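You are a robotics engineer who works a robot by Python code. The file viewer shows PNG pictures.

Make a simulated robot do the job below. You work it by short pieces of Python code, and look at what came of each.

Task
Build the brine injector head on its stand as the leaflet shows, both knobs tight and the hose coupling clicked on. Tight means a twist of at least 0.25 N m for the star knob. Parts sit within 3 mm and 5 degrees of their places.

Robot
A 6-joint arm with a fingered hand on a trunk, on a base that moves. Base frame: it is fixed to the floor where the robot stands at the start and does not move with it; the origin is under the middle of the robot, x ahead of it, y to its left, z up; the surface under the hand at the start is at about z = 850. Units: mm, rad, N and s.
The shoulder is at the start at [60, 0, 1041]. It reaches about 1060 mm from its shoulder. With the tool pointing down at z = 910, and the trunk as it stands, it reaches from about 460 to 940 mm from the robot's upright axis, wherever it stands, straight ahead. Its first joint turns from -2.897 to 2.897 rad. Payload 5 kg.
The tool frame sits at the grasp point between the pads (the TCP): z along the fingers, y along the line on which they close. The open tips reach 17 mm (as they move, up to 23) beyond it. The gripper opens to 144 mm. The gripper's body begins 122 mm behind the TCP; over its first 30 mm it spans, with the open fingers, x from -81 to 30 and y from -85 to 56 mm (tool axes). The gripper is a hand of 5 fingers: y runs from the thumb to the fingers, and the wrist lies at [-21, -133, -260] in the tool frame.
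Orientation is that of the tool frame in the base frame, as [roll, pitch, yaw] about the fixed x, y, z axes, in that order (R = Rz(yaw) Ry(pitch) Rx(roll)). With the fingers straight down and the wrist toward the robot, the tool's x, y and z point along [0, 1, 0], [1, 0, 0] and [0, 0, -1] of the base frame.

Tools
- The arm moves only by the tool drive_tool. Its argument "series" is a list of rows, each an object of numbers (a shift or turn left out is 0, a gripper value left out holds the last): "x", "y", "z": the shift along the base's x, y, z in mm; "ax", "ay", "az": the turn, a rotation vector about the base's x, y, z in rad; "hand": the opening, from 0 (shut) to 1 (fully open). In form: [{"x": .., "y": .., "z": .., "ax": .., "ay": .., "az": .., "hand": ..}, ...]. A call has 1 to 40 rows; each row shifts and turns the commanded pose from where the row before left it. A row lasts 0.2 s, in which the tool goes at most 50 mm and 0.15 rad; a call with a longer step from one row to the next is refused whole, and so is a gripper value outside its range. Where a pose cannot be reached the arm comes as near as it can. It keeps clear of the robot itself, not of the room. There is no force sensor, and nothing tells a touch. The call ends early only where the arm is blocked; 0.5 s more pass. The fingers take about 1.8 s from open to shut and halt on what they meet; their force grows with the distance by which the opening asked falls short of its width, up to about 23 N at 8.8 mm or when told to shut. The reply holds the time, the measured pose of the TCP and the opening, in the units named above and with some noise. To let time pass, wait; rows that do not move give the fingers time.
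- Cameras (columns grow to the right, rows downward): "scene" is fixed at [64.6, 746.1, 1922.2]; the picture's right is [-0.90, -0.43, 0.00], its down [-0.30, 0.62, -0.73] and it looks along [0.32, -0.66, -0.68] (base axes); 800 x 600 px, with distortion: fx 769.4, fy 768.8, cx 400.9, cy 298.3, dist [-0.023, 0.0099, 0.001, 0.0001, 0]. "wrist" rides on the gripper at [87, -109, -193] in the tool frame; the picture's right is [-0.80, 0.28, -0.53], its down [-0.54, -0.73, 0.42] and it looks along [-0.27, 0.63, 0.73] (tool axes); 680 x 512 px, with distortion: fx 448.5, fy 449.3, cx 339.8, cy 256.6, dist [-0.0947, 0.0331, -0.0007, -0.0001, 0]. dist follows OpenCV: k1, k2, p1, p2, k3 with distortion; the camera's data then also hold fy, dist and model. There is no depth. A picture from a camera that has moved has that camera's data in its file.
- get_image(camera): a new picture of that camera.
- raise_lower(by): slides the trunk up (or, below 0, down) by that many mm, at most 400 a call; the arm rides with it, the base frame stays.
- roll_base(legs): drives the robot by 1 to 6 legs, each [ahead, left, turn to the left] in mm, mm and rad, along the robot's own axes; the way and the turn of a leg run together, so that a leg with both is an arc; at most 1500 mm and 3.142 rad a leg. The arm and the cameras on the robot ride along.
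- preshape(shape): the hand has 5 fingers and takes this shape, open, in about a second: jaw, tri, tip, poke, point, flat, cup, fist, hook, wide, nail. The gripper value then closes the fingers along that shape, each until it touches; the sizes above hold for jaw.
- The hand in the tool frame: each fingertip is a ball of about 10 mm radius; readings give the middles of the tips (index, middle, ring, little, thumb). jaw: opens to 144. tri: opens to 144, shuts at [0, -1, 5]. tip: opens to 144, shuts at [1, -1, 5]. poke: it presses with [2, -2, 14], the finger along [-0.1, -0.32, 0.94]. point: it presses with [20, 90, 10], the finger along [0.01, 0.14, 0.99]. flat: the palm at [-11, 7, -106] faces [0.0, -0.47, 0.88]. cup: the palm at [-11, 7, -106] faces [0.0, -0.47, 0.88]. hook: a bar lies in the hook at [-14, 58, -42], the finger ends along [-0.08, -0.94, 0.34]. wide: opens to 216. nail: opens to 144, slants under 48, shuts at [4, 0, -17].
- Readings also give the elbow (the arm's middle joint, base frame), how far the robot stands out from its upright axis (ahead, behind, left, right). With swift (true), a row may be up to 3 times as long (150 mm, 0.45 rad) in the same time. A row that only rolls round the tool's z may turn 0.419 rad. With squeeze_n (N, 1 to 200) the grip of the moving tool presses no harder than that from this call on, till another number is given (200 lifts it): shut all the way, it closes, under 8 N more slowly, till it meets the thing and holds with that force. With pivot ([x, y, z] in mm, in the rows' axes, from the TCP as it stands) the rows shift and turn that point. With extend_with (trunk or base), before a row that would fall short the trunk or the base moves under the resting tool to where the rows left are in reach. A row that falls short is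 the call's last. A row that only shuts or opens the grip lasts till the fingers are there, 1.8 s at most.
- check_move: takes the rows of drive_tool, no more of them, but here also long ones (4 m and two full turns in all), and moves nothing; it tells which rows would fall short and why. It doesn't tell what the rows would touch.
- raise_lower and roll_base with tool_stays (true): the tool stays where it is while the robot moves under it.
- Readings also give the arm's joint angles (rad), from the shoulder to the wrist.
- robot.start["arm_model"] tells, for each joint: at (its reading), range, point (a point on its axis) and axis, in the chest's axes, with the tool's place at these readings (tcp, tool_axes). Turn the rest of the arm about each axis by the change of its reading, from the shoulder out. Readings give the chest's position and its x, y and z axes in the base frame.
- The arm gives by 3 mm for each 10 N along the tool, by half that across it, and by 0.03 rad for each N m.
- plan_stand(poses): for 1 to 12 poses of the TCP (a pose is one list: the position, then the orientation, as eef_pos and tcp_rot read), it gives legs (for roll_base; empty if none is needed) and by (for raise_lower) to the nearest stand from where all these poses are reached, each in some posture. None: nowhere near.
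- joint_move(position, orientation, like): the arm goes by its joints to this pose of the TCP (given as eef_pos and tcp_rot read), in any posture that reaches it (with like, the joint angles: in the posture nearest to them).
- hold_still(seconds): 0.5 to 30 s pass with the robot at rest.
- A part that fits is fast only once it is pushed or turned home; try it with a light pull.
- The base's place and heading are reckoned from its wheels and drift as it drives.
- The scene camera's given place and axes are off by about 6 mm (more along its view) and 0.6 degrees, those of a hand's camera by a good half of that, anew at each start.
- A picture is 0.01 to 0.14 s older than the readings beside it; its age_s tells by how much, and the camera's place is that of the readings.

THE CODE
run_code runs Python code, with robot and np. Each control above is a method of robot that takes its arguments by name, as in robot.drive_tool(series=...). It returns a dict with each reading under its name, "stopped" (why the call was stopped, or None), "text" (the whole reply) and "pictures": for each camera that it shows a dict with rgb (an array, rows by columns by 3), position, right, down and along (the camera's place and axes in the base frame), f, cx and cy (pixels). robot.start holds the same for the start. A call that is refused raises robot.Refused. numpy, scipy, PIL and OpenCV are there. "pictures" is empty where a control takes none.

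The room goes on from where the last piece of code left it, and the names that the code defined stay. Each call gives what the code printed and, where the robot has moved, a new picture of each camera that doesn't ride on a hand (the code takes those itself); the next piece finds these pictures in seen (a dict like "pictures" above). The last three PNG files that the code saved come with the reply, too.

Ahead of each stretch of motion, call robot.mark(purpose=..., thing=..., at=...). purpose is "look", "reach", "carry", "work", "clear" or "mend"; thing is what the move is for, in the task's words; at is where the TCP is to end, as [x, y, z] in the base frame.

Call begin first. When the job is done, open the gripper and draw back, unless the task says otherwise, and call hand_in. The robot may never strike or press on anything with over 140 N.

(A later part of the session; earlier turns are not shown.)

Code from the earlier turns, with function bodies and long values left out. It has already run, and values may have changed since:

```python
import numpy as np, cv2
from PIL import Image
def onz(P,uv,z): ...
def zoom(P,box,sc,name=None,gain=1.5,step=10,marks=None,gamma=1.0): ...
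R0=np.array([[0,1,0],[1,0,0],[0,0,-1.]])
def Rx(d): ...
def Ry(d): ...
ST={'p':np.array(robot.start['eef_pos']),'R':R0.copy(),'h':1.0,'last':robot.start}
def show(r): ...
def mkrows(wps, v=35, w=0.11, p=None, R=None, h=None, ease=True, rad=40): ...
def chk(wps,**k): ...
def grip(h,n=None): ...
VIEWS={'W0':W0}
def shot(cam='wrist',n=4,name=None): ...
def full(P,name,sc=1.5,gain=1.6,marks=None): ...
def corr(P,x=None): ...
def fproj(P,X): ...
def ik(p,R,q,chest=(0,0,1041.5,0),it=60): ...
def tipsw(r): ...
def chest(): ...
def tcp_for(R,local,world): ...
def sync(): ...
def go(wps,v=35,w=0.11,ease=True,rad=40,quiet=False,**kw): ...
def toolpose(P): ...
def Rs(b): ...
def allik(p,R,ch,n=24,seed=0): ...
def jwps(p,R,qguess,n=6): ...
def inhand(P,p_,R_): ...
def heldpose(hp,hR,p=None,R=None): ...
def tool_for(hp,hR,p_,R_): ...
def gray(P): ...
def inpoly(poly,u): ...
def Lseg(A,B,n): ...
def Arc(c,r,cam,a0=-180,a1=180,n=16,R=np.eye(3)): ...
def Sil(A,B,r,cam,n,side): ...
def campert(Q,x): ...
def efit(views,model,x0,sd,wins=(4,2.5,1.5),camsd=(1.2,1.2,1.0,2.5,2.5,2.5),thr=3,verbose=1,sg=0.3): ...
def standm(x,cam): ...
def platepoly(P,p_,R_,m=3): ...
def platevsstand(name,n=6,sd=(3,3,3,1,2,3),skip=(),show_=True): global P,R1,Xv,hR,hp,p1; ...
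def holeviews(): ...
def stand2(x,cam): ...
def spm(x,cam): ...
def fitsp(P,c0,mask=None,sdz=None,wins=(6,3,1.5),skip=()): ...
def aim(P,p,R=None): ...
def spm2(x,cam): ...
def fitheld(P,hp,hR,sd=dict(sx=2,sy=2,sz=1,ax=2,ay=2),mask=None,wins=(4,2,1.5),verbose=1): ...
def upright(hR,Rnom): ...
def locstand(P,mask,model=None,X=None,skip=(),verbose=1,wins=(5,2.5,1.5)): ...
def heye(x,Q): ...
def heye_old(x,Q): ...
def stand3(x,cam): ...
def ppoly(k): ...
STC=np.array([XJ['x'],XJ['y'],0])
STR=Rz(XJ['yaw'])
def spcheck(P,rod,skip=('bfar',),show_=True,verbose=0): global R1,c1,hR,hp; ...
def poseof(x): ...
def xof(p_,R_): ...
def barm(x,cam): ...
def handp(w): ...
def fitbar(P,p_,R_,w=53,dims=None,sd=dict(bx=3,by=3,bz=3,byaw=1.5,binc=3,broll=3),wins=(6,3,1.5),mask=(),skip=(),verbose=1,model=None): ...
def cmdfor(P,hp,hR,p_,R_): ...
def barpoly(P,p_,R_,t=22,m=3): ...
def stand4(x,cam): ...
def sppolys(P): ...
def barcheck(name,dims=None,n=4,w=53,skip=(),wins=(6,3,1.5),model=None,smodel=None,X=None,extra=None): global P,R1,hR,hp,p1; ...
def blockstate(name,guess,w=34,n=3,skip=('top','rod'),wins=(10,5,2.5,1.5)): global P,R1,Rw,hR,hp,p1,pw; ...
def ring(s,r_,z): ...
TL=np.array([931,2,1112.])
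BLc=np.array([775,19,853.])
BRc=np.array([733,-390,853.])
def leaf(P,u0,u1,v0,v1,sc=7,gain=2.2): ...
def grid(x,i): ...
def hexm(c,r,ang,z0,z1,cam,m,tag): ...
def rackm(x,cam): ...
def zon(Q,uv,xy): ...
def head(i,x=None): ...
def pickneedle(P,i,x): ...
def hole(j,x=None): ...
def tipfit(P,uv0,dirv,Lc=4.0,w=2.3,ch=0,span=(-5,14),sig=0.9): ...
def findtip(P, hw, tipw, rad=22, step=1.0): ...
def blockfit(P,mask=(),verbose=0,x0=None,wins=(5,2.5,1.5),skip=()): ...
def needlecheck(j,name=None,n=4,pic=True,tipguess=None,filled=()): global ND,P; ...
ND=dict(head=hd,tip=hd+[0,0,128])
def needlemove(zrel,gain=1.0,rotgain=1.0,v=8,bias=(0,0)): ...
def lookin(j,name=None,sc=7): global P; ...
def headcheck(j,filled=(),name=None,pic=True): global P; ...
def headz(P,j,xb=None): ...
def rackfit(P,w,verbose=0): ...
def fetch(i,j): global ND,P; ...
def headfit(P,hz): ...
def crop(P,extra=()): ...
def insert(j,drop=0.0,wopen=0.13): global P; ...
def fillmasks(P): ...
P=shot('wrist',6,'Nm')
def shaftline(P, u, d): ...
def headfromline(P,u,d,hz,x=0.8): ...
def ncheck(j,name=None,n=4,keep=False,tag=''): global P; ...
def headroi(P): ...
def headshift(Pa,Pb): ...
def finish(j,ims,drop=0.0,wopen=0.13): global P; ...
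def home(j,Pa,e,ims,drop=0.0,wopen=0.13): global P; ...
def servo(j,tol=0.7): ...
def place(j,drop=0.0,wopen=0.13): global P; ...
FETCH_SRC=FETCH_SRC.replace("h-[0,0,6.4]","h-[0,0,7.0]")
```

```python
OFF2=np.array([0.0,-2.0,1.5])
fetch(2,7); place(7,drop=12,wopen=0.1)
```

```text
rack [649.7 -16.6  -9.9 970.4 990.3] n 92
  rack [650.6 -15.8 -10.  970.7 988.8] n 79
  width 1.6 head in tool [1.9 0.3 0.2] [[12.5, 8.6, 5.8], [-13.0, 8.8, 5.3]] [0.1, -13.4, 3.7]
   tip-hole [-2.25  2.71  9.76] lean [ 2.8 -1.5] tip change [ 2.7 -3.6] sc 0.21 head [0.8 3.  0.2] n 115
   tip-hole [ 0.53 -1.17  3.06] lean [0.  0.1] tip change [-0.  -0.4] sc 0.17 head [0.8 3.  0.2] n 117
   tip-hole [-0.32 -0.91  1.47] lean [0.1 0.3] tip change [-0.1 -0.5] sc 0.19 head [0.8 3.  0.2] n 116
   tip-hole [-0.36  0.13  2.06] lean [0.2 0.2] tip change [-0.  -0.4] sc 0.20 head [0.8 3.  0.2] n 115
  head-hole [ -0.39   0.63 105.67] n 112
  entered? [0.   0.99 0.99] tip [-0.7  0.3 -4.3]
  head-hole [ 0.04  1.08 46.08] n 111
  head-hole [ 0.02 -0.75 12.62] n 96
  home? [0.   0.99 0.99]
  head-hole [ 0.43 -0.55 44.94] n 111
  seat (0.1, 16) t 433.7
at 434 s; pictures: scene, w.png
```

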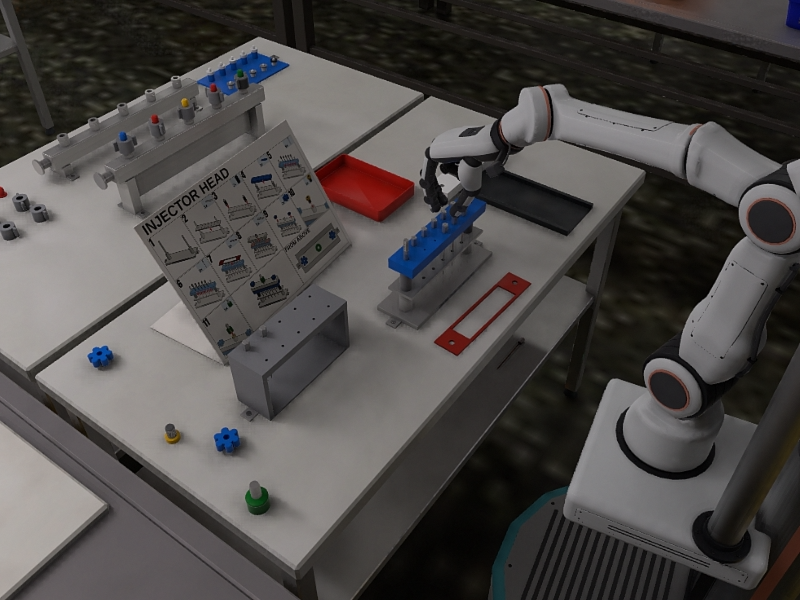

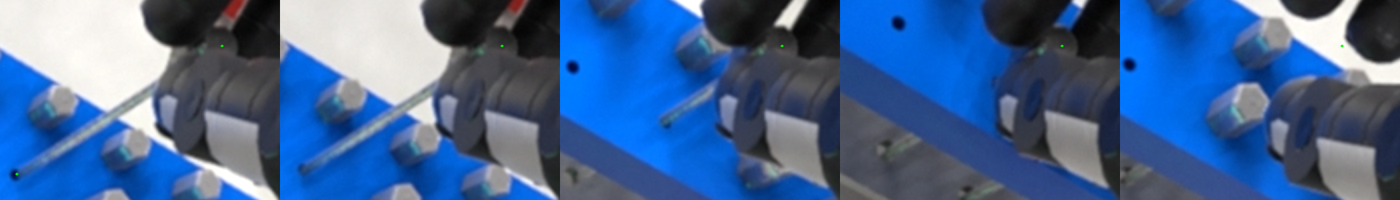

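```python
OFF2=np.array([0.3,-2.5,1.5])
fetch(1,8); place(8,drop=12,wopen=0.1)
```

```text
rack [649.6 -16.7  -9.8 970.4 987.5] n 72
  rack [651.  -16.9  -9.9 970.6 988.3] n 56
  width 0.0 head in tool [1.1 1.4 0.4] [[13.0, 7.8, 5.8], [-11.6, 9.8, 6.1]] [0.1, -11.5, 4.9]
   tip-hole [-1.69 -0.99  8.59] lean [ 3.  -0.4] tip change [ 0.2 -3.5] sc 0.18 head [0.8 3.4 0.4] n 105
   tip-hole [-0.11 -1.27  3.11] lean [-0.3  0.1] tip change [0.2 0.1] sc 0.18 head [0.8 3.4 0.4] n 95
   tip-hole [-0.32  0.34  2.12] lean [-0.1  0. ] tip change [0.1 0.1] sc 0.19 head [0.8 3.4 0.4] n 97
  head-hole [ -0.03   0.37 106.26] n 87
  entered? [0.   0.99 0.99] tip [ 0.2  0.1 -3.7]
  head-hole [-1.59 -0.41 45.95] n 101
  head-hole [ 0.39  0.51 11.57] n 86
  home? [0.   0.98 0.98]
  head-hole [-0.53  1.   44.4 ] n 100
  seat (0.2, 13) t 451.6
at 452 s; pictures: scene, w.png
```

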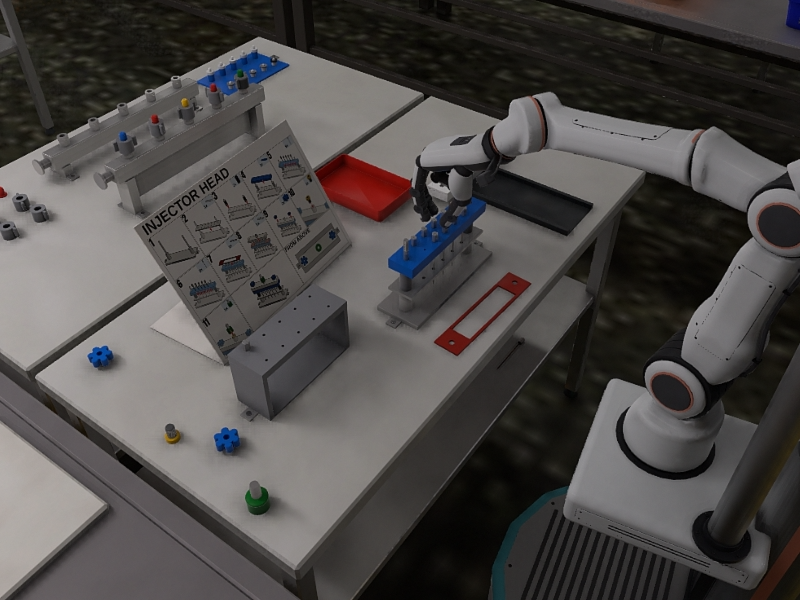

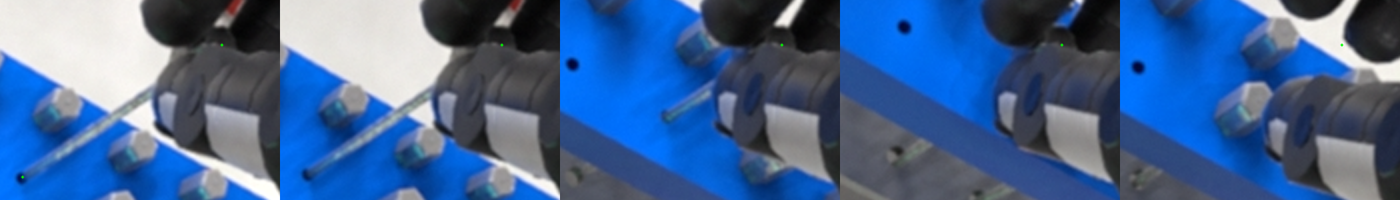

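```python
OFF2=np.array([1.0,-1.5,1.5]); FETCH_SRC=FETCH_SRC.replace("h-[0,0,7.0]","h-[0,0,7.4]"); exec(FETCH_SRC)
fetch(0,9); place(9,drop=12,wopen=0.1)
full(P,'w2.png',1.4,1.7)
```

```text
rack [648.9 -15.6  -9.9 970.8 987.5] n 45
  rack [650.2 -16.   -9.9 971.1 987.4] n 31
  width 1.6 head in tool [-1.1  1.  -0.6] [[11.3, 8.3, 6.2], [-13.3, 7.1, 5.3]] [0.0, -13.2, 4.1]
   tip-hole [-6.02  2.48 11.91] lean [ 3.3 -1.5] tip change [ 2.1 -6.6] sc 0.01 head [ 0.8  1.  -0.6] n 83
Traceback (most recent call last):
  File "code179", line 2, in <module>
    fetch(0,9); place(9,drop=12,wopen=0.1)
                ~~~~~^^^^^^^^^^^^^^^^^^^^^
  File "code171", line 15, in place
    if np.linalg.norm(ND['e'][:2])>14 or abs(ND['e'][2]-10)>7 or ND['sc']<0.08: Image.fromarray(crop(P,[ND['tipw']])).save('w.png'); raise Exception('tip far off')
                                                                                                                                     ^^^^^^^^^^^^^^^^^^^^^^^^^^^^^^
Exception: tip far off
at 462 s; pictures: scene, w.png
```

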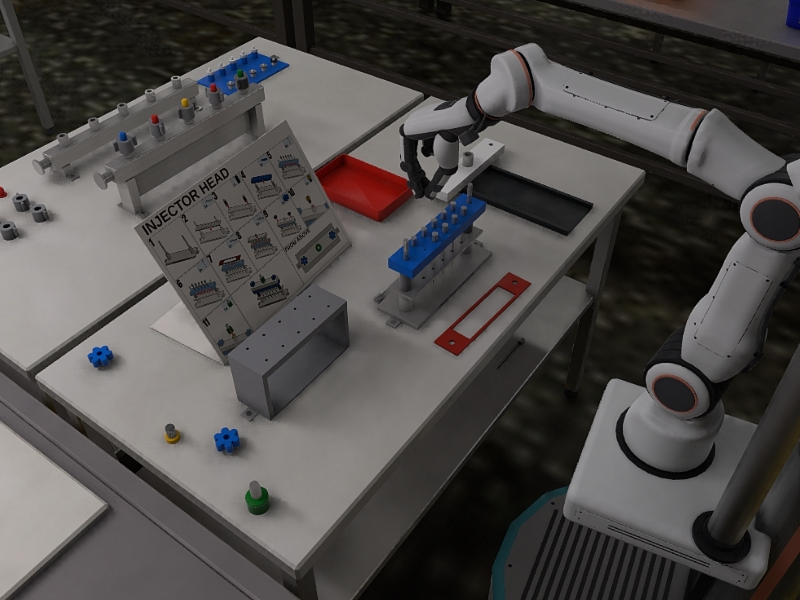

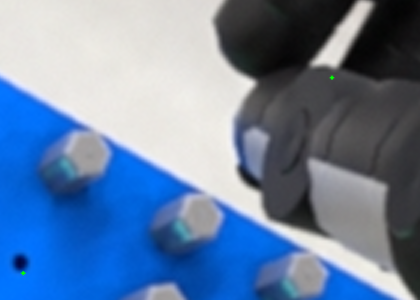

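```python
show(ST['last'])
S=shot('scene',8,'Sn'); P=shot('wrist',6,'Wlost')
zoom(S,(330,225,480,360),8,'s.png',gain=1.7); full(P,'w.png',1.6,1.7)
zoom(VIEWS['Ng'],(280,300,380,400),6,'w2.png',gain=2.4,step=20);
```

```text
t 461.8 pos [ 518.2 -291.9 1125.8] err [-0.    0.49 -1.52] rot err mrad [ 0.2 -2.  -2.2] w 0.8 stop None
  tips [[11.7, 6.5, 4.6], [-13.4, 5.9, 4.0], [-36.1, -6.6, -90.8], [-52.3, -8.2, -97.4], [0.9, -9.1, 2.9]] q [0.248, -0.22, 0.0, 1.798, -0.204, 0.995, -0.356]
at 462 s; pictures: s.png, w.png, w2.png
```

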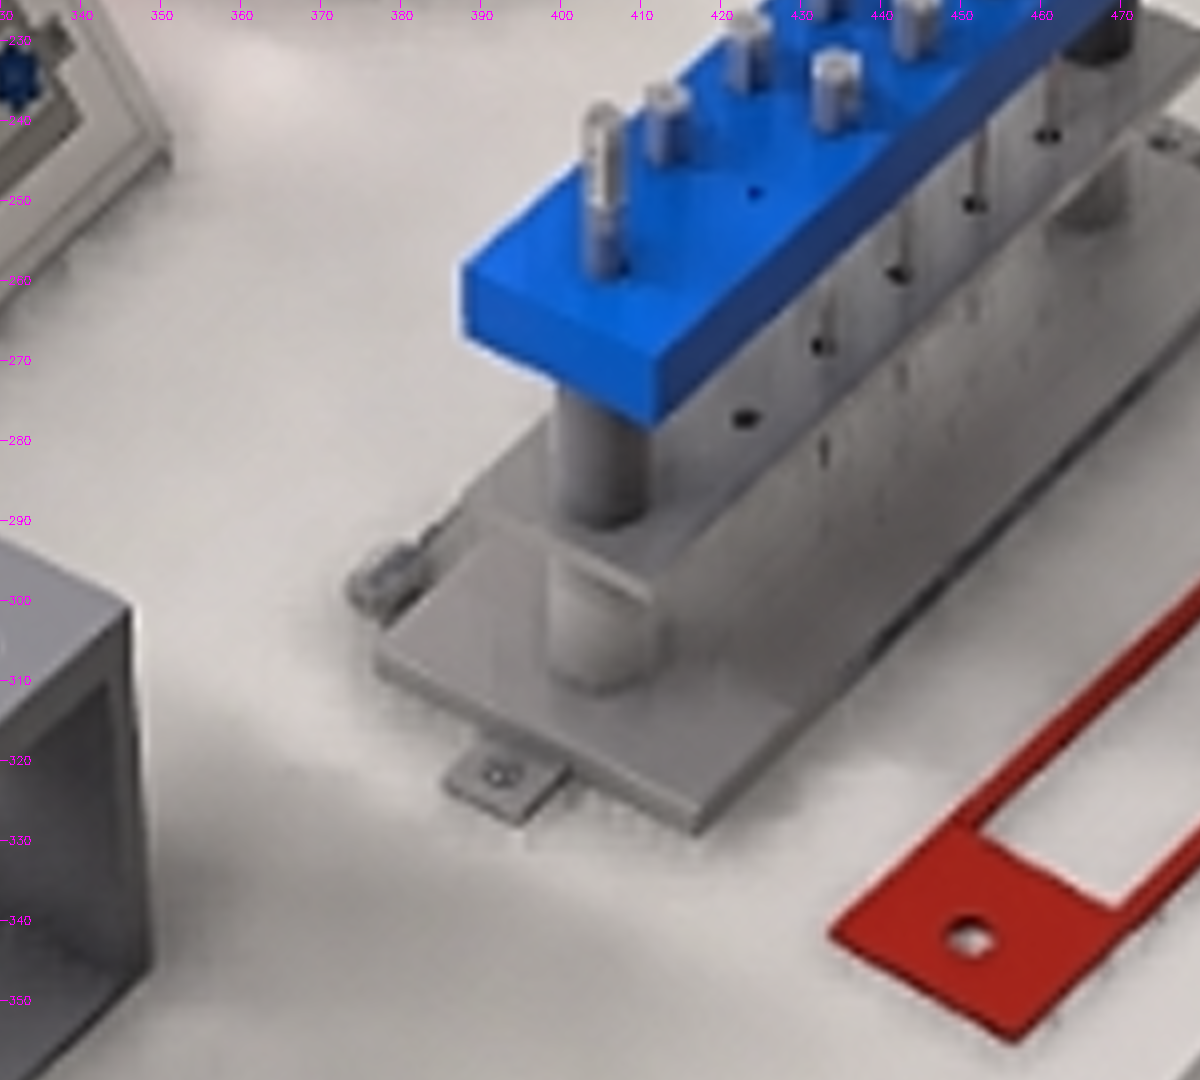

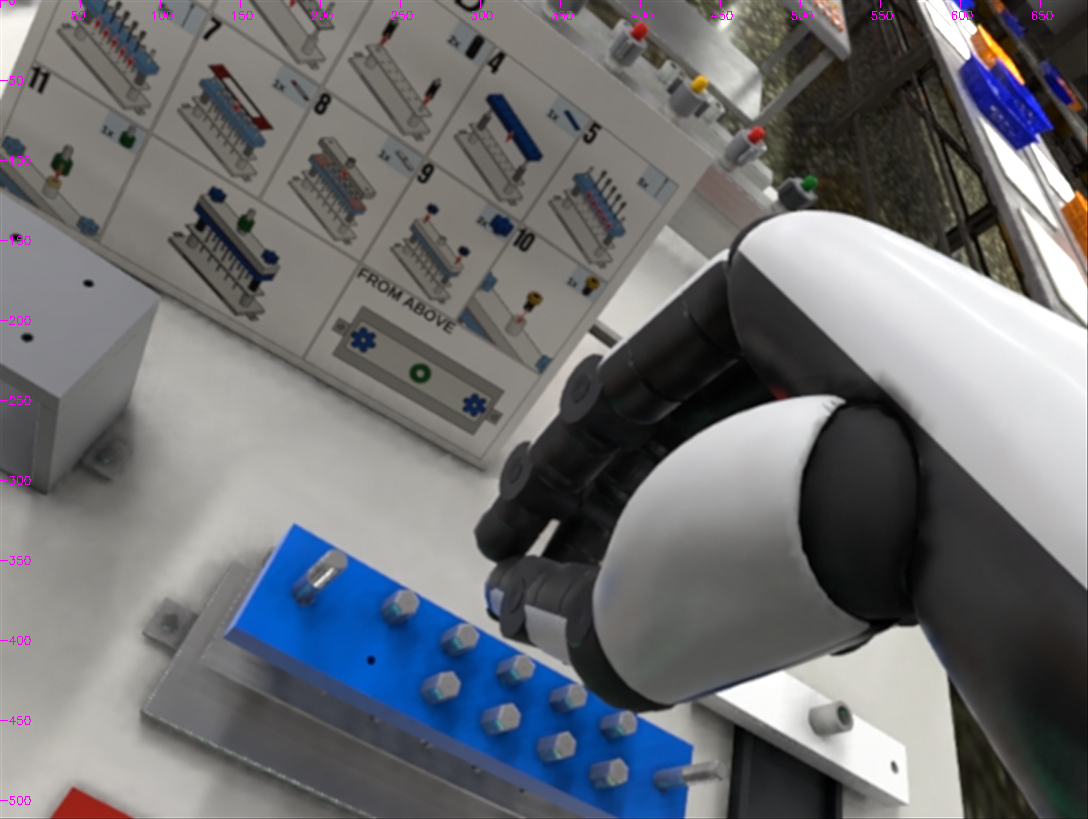

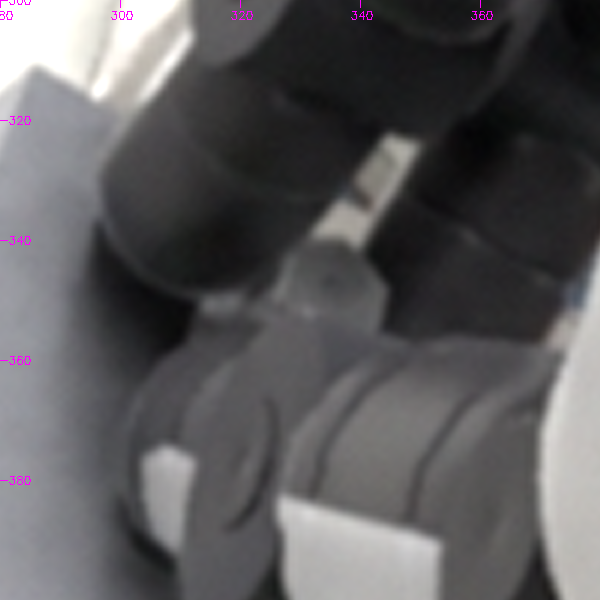

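```python
Qs=corr(S)
def sfr(X): return (np.array(X)-STC)@STR
def sw(n,s,z): return STC+STR@[n,s,0]+[0,0,z]
print('corner by scene',sfr(onz(Qs,(376.8,306.5),861.5)[0]).round(1),'head',sfr(onz(Qs,(378.6,297.0),857.5)[0]).round(1),'shaft',sfr(onz(Qs,(387.5,289.0),856.5)[0]).round(1))
# rough hand bodies: spheres (x,y,z,r) in the tool frame
def seg(a,b,n=4): return [tuple(np.array(a)+(np.array(b)-np.array(a))*t) for t in np.linspace(0,1,n)]
PALM=[(x,y,z,20) for x in(-62,-38,-14,12) for y,z in((36,-112),(12,-128),(-15,-142),(-42,-158))]+[(-21,-80,-190,42),(-21,-133,-260,55),(87,-109,-193,26)]
THEN=seg((8,-58,-125,27),(6,-56,-78,22),3)
CURL=[(x,y,z,13) for x in(-38,-62) for y,z in((22,-60),(-12,-62),(-10,-82),(30,-85))]
HB={'poke':PALM+THEN+CURL+[(-12,25,-55,14),(-12,-12,-60,13),(0,-40,-55,14)]+seg((2,-2,4,10),(15,22,-52,14))+[(17,32,-80,13)],
    'nail':PALM+THEN+CURL+[(-14,30,-50,14),(-14,-5,-55,13),(3,18,-17,10),(3,-18,-17,10),(8,42,-25,12),(14,58,-55,14),(4,-46,-30,14),(4,-58,-55,14)],
    'tri':PALM+THEN+CURL+seg((12,20,5,10),(16,42,-52,14))+seg((-12,20,5,10),(-10,54,-48,15))+seg((0,-22,4,11),(5,-50,-55,15))}
BOX={'base':((-50,-140,850),(50,140,862)),'guide':((-28,-131,911),(29,130,917)),'block':((-28,-131,966),(28,130,989)),'heads':((-20,-75,988),(20,75,1007)),'rodL':((-13,97,860),(13,123,967)),'rodR':((-13,-123,860),(13,-97,967)),'rodLt':((-5,105,860),(5,115,1034)),'rodRt':((-5,-115,860),(5,-105,1034)),'rack':((31,250,850),(111,470,971)),'table':((-190,-900,800),(900,700,852))}
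def clear(p,R,shape,skip=()):
    H=np.array(HB[shape],float); X=sfr(p+H[:,:3]@R.T); o={}
    for k,(a,b) in BOX.items():
        if k not in skip: o[k]=(np.linalg.norm(np.maximum(0,np.maximum(np.array(a)-X,X-np.array(b))),axis=1)-H[:,3]).min()
    Xw=p+H[:,:3]@R.T; nl=np.cross(BRc-BLc,TL-BLc); nl/=np.linalg.norm(nl)*np.sign(-nl[0]); m=(Xw[:,1]<40)&(Xw[:,1]>-430)&(Xw[:,2]<1140)
    if m.any(): o['leaflet']=((Xw[m]-BLc)@nl-H[m,3]).min()
    return {k:round(float(v)) for k,v in sorted(o.items(),key=lambda kv:kv[1])[:4]}
for tilt,inc in((30,0),(35,0),(30,-15),(25,-20)):
    Rp=STR@Rx(inc)@Ry(tilt)@R0; p=tcp_for(Rp,[2,-2,4],sw(55,110,872)); q,e=ik(p,Rp,ST['last']['joint angles'],chest(),it=200); print(tilt,inc,clear(p,Rp,'poke',('table','base')),q.round(2),round(e,1))
Image.fromarray(np.hstack([zoom(VIEWS[k],(230,200,680,512),1.5,gain=2,step=50) for k in('W8','W17')])).save('w.png')
```

```text
corner by scene [ 47.8 135.3 861.5] head [ 64.1 107.6 857.5] shaft [ 64.3  76.8 856.5]
30 0 {'block': -1, 'rodL': 14, 'guide': 20, 'rodLt': 22} [ 0.15  0.52  0.    1.41 -0.36  1.28 -0.33] 0.0
35 0 {'block': 8, 'rodL': 23, 'guide': 24, 'rodLt': 31} [ 0.15  0.6   0.    1.3  -0.41  1.43 -0.38] 0.1
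30 -15 {'block': 1, 'rodL': 18, 'guide': 18, 'rodLt': 28} [ 0.02  0.55  0.    1.39 -0.69  1.35 -0.13] 0.1
25 -20 {'block': 0, 'guide': 13, 'rodL': 15, 'rodLt': 26} [-0.02  0.49  0.    1.48 -0.78  1.25  0.01] 0.1
at 462 s; pictures: w.png
```

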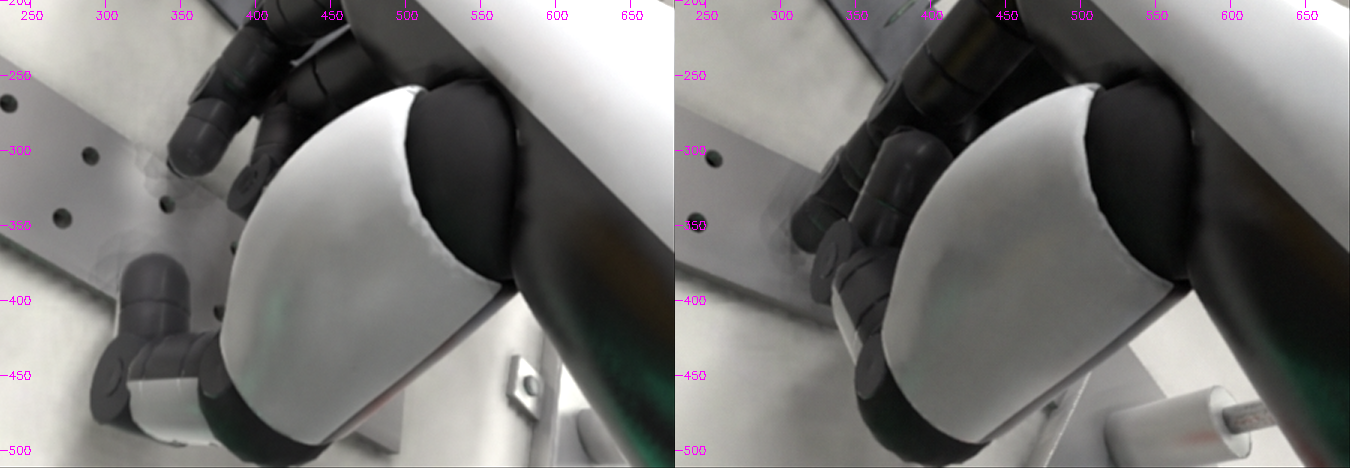

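```python
import inspect
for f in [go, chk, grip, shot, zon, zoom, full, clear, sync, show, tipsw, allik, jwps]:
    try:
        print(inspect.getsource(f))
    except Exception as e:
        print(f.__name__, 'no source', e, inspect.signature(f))
show()
```

```text
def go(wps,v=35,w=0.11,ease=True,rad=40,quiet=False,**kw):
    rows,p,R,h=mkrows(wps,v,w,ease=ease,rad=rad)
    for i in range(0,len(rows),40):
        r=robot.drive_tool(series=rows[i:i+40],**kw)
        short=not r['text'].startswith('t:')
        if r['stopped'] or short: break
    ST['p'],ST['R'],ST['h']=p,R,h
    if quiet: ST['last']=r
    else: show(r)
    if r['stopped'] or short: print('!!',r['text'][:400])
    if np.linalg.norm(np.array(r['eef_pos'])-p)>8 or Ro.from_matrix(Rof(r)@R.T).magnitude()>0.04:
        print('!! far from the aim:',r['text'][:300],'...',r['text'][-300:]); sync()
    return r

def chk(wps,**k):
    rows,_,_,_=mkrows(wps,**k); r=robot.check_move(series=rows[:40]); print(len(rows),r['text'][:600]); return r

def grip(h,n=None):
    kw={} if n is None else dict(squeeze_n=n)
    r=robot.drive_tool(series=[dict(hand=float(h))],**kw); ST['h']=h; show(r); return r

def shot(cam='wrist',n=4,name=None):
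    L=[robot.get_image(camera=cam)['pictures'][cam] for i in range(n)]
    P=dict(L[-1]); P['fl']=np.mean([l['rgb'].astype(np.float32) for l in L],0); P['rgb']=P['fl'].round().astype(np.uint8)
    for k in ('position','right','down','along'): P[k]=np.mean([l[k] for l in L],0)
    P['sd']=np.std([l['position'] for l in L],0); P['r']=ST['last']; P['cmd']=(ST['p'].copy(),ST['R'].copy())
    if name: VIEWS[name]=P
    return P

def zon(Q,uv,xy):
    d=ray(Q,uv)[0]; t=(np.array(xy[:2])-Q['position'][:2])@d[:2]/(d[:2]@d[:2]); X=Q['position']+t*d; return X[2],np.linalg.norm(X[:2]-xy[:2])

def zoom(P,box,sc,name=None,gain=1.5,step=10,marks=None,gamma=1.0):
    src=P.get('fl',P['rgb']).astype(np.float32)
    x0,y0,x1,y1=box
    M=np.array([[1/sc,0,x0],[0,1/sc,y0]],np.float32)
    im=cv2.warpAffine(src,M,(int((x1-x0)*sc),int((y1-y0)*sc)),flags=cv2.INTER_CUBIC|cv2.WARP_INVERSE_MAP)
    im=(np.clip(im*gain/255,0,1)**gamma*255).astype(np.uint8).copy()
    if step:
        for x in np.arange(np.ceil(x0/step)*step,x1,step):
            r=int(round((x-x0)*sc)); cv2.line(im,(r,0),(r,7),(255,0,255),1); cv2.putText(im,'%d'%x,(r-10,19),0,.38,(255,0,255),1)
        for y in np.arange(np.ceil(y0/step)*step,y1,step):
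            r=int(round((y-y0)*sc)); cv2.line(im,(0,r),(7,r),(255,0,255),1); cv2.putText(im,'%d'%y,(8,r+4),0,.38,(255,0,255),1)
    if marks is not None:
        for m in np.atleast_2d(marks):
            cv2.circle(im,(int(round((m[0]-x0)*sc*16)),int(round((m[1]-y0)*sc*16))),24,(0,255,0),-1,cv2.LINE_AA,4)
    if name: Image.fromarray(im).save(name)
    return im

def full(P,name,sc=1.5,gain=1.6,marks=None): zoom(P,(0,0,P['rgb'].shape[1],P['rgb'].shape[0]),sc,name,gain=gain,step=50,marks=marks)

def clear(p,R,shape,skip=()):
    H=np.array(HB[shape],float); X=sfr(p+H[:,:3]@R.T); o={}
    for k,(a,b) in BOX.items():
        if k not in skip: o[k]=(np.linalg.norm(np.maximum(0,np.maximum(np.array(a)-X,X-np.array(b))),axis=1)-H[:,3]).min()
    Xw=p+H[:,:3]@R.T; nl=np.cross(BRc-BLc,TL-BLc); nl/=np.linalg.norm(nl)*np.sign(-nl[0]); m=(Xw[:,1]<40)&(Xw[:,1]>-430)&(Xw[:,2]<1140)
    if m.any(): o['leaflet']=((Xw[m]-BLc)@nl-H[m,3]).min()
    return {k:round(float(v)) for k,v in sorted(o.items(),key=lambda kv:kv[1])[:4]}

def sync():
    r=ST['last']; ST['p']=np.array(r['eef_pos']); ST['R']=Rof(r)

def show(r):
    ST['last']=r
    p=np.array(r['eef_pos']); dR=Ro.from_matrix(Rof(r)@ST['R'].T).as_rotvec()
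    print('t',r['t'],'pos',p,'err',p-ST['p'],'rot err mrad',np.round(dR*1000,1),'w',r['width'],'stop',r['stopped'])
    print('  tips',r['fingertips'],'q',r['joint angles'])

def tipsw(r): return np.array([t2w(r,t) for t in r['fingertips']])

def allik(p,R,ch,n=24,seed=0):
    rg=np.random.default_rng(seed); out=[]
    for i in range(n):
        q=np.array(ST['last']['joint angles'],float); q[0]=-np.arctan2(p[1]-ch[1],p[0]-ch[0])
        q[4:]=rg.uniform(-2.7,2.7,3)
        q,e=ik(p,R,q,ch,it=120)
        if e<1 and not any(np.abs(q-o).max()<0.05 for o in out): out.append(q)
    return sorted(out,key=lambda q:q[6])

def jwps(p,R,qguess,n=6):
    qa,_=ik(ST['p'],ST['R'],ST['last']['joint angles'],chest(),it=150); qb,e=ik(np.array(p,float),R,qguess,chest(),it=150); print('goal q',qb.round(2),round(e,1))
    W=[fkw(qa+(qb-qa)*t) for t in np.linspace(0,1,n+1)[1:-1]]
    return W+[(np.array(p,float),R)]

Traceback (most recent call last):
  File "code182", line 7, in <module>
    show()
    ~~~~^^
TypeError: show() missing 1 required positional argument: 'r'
at 462 s; pictures: none, as the robot has not moved
```

```python
show(ST['last'])
S=shot('scene',8,'s_now'); W=shot('wrist',4,'w_now')
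full(S,'a.png',1.5,1.2); full(W,'b.png',1.5,1.3)
c=fproj(corr(S),sw(65,60,857))
print(c)
c=np.ravel(c)
zoom(S,(int(c[0])-70,int(c[1])-60,int(c[0])+70,int(c[1])+50),7,'c.png',gain=1.2)
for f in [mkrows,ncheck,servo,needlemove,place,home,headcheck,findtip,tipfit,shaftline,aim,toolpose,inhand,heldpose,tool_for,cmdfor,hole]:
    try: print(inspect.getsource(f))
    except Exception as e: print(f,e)
print(HB); print(BOX)
```

```text
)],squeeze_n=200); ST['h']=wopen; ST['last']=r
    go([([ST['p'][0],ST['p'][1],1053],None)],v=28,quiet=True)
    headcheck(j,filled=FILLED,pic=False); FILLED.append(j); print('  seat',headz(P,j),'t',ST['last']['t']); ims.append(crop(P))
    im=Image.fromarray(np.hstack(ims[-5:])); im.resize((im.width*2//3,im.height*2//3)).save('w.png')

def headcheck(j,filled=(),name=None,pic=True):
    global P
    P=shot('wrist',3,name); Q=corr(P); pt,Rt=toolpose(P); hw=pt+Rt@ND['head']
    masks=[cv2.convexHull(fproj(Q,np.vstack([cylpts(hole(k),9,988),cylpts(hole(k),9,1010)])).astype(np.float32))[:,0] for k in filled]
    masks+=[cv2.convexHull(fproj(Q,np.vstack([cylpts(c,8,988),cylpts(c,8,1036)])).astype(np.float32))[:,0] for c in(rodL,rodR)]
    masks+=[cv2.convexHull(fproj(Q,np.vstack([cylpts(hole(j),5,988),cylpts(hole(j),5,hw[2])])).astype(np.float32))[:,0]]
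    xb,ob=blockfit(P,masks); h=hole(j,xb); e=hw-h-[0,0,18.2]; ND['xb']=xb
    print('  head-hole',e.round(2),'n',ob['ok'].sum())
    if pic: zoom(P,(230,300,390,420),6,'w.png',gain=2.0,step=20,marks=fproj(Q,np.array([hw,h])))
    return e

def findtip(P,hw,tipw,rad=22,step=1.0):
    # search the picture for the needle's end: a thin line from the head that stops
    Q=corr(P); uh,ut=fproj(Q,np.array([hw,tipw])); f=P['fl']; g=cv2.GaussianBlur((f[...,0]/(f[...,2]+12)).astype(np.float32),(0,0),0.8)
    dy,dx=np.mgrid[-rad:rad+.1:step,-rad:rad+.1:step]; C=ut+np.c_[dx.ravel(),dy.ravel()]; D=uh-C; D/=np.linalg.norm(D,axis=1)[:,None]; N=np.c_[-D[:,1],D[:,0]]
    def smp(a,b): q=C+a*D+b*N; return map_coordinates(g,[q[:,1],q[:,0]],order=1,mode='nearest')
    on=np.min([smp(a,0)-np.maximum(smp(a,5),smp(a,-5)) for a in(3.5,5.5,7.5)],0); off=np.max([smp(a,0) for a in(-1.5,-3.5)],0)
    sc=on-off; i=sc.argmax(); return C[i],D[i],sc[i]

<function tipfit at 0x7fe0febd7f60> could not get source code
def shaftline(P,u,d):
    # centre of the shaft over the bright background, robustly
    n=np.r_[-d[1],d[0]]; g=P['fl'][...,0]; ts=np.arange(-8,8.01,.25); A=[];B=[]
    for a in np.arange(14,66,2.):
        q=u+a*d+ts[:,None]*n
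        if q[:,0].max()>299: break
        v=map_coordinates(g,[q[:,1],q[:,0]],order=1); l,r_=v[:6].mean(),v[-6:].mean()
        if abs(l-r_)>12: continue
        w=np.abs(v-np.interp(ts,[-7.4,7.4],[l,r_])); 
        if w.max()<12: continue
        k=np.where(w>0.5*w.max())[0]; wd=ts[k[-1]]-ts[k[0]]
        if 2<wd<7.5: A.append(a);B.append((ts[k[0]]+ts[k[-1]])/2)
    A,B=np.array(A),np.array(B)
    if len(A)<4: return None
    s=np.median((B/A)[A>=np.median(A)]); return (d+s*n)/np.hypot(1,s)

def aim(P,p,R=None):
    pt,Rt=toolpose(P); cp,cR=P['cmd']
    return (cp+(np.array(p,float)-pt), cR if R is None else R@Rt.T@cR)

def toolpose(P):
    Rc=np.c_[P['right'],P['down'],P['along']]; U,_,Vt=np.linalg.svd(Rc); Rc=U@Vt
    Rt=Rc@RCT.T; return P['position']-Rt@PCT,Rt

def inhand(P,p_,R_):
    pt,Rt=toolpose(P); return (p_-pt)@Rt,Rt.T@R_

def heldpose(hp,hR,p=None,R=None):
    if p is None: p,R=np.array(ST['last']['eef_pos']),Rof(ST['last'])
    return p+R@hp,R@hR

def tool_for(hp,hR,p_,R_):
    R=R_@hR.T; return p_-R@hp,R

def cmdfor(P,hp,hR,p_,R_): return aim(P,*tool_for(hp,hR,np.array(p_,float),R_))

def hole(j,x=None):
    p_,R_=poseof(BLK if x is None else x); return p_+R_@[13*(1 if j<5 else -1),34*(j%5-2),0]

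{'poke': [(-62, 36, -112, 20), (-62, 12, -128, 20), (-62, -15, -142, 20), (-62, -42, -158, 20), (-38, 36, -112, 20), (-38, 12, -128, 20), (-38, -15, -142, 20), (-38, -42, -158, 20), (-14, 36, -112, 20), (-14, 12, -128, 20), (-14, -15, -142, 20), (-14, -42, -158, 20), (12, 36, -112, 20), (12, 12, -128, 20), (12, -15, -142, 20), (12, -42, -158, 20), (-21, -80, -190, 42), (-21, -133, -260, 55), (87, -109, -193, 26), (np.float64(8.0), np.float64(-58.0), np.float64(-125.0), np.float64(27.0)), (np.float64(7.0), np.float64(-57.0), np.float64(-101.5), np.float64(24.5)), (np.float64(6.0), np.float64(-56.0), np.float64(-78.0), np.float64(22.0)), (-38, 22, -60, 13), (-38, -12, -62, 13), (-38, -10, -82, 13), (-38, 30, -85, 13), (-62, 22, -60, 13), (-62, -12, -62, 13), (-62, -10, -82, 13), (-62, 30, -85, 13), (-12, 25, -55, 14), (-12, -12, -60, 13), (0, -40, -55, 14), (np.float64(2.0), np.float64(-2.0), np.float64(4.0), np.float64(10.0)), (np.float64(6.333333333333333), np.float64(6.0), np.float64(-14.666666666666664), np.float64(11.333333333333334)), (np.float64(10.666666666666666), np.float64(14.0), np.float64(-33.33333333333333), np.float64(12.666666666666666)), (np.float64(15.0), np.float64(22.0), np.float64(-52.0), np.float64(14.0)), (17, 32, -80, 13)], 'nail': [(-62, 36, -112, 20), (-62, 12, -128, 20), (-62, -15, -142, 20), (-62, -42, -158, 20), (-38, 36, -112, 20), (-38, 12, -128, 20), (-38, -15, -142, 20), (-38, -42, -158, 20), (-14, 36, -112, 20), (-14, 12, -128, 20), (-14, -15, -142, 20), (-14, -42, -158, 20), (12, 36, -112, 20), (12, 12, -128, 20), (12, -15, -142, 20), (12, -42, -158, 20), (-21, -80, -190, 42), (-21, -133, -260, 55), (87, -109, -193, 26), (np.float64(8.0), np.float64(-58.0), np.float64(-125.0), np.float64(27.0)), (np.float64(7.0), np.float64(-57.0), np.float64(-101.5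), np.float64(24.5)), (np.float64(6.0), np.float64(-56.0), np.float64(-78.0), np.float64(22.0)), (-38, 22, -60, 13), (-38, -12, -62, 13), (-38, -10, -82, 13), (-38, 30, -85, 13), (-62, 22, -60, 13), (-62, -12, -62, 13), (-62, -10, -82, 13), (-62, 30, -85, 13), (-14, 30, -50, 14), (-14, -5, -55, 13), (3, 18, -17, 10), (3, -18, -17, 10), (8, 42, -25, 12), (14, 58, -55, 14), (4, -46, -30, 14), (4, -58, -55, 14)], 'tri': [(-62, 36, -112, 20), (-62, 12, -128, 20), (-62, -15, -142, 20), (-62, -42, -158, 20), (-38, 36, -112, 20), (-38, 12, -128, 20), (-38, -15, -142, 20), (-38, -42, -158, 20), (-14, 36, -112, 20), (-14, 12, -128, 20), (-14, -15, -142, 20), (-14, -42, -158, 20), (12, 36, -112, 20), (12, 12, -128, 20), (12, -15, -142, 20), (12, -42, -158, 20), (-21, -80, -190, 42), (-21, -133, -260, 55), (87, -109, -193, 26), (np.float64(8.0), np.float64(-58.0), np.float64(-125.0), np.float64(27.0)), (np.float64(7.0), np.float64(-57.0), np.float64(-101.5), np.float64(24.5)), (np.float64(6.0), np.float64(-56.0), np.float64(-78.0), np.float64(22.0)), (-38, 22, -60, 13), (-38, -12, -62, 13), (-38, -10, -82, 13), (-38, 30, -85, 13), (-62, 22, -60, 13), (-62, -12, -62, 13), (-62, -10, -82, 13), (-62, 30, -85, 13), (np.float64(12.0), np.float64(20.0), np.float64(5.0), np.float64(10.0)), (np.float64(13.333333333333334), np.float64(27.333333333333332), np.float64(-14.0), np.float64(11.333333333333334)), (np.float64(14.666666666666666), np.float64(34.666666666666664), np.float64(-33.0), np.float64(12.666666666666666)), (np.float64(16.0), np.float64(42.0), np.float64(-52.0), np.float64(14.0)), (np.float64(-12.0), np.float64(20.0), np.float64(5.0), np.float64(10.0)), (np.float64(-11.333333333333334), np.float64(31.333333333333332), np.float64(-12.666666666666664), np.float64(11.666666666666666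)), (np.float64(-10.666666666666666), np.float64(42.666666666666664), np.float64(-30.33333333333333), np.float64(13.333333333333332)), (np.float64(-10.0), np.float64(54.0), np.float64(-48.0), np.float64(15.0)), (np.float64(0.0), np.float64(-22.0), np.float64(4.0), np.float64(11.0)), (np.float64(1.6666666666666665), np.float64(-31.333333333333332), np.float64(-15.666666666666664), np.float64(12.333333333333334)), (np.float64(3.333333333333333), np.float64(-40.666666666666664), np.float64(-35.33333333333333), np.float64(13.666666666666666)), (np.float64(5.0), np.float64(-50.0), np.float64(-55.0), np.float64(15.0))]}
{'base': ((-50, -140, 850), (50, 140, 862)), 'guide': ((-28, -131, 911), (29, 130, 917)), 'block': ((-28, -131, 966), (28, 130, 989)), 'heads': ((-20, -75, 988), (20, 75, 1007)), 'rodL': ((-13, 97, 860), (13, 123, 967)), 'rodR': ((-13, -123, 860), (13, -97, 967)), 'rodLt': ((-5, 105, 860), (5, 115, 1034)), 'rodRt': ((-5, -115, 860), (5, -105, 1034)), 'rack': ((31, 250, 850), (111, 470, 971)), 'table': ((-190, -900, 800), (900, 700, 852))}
at 462 s; pictures: a.png, b.png, c.png
```

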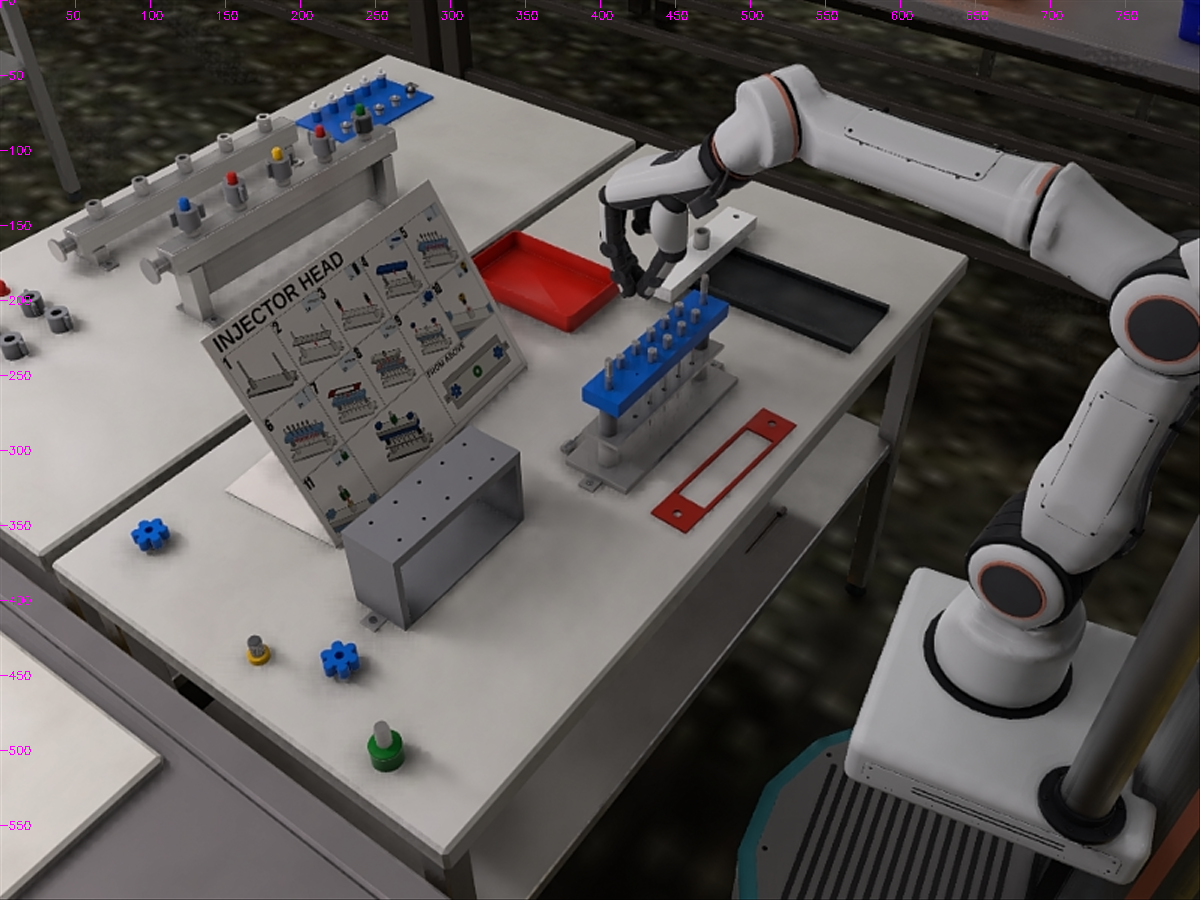

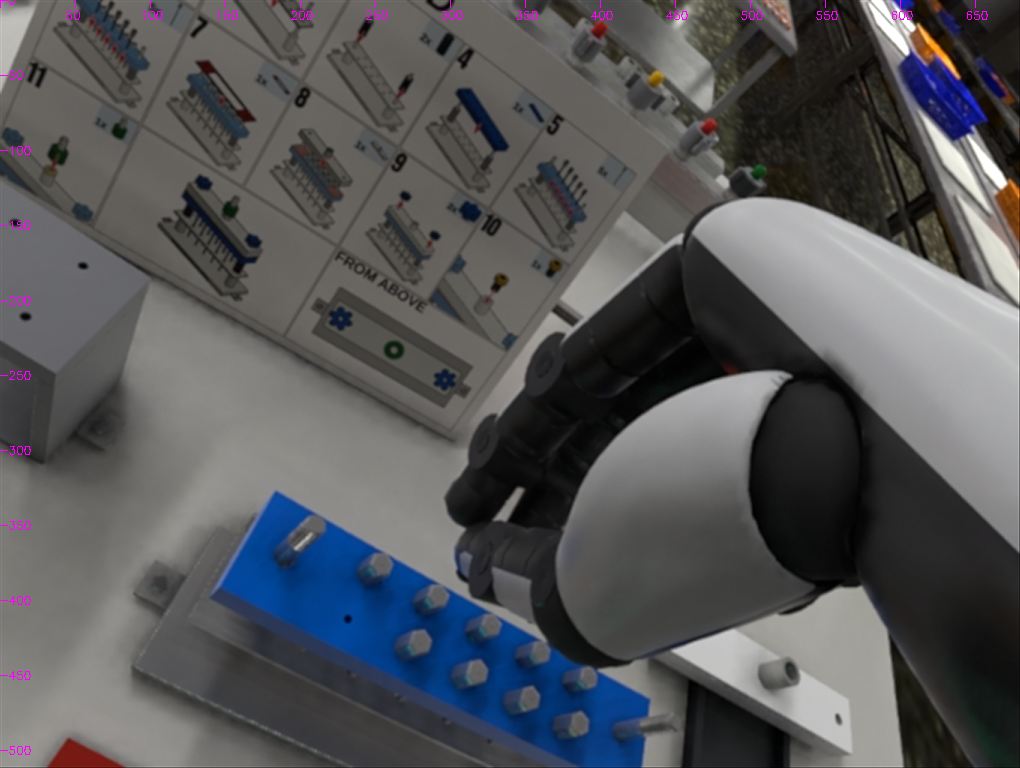

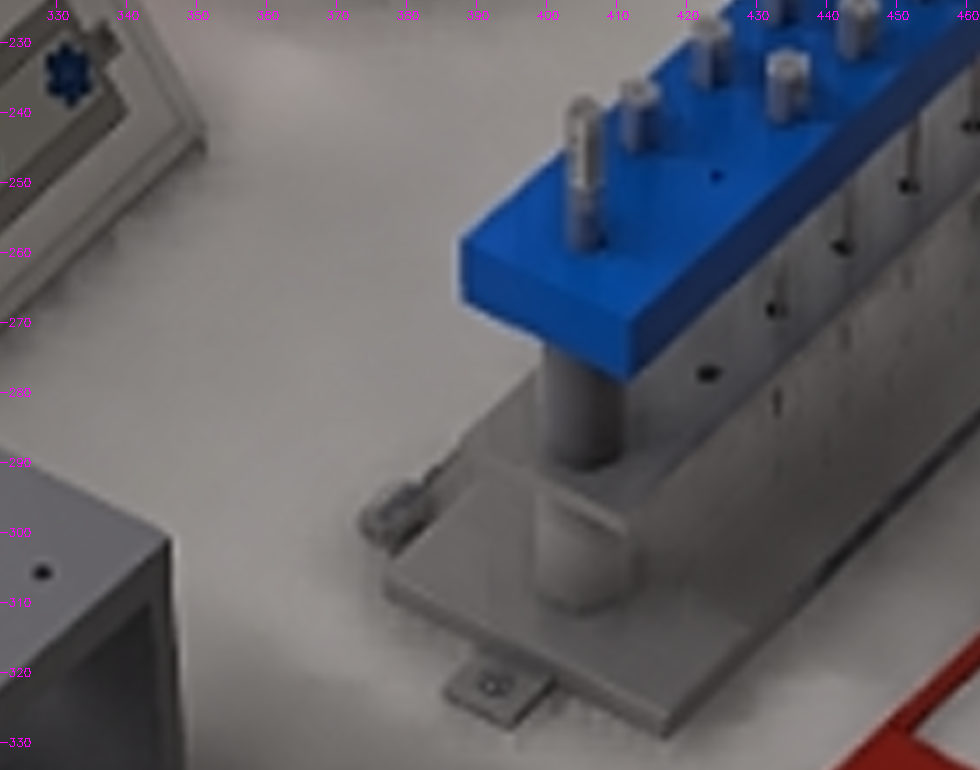

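```python
S0=robot.start['pictures']['scene']
a=zoom(S0,(480,320,550,390),7,gain=2.0); b=zoom(S,(480,320,550,390),7,gain=2.0)
Image.fromarray(np.hstack([a,b])).save('a.png')
a=zoom(S0,(355,260,425,330),7,gain=1.3); b=zoom(S,(355,260,425,330),7,gain=1.3)
Image.fromarray(np.hstack([a,b])).save('b.png')
full(S0,'c.png',1.5,1.2)
print([k for k in VIEWS][-40:])
```

```text
['Wf1', 'Wf2', 'Wf3', 'Wf4', 'Wf5', 'Wf6', 'Wf7', 'Wg1', 'Wg2', 'Wg3', 'Wg4', 'Wh1', 'Sh1', 'Wh2', 'Wh3', 'Wh4', 'Wh5', 'Wh6', 'Wh7', 'Sh7', 'Wh8', 'Wh9', 'Wh10', 'Wh11', 'Wn0', 'Wn1', 'Wn2', 'Wn3', 'Wn4', 'Wn5', 'Wn6', 'Wn7', 'Np', 'Ng', 'Nc', 'Nm', 'Sn', 'Wlost', 's_now', 'w_now']
at 462 s; pictures: a.png, b.png, c.png
```

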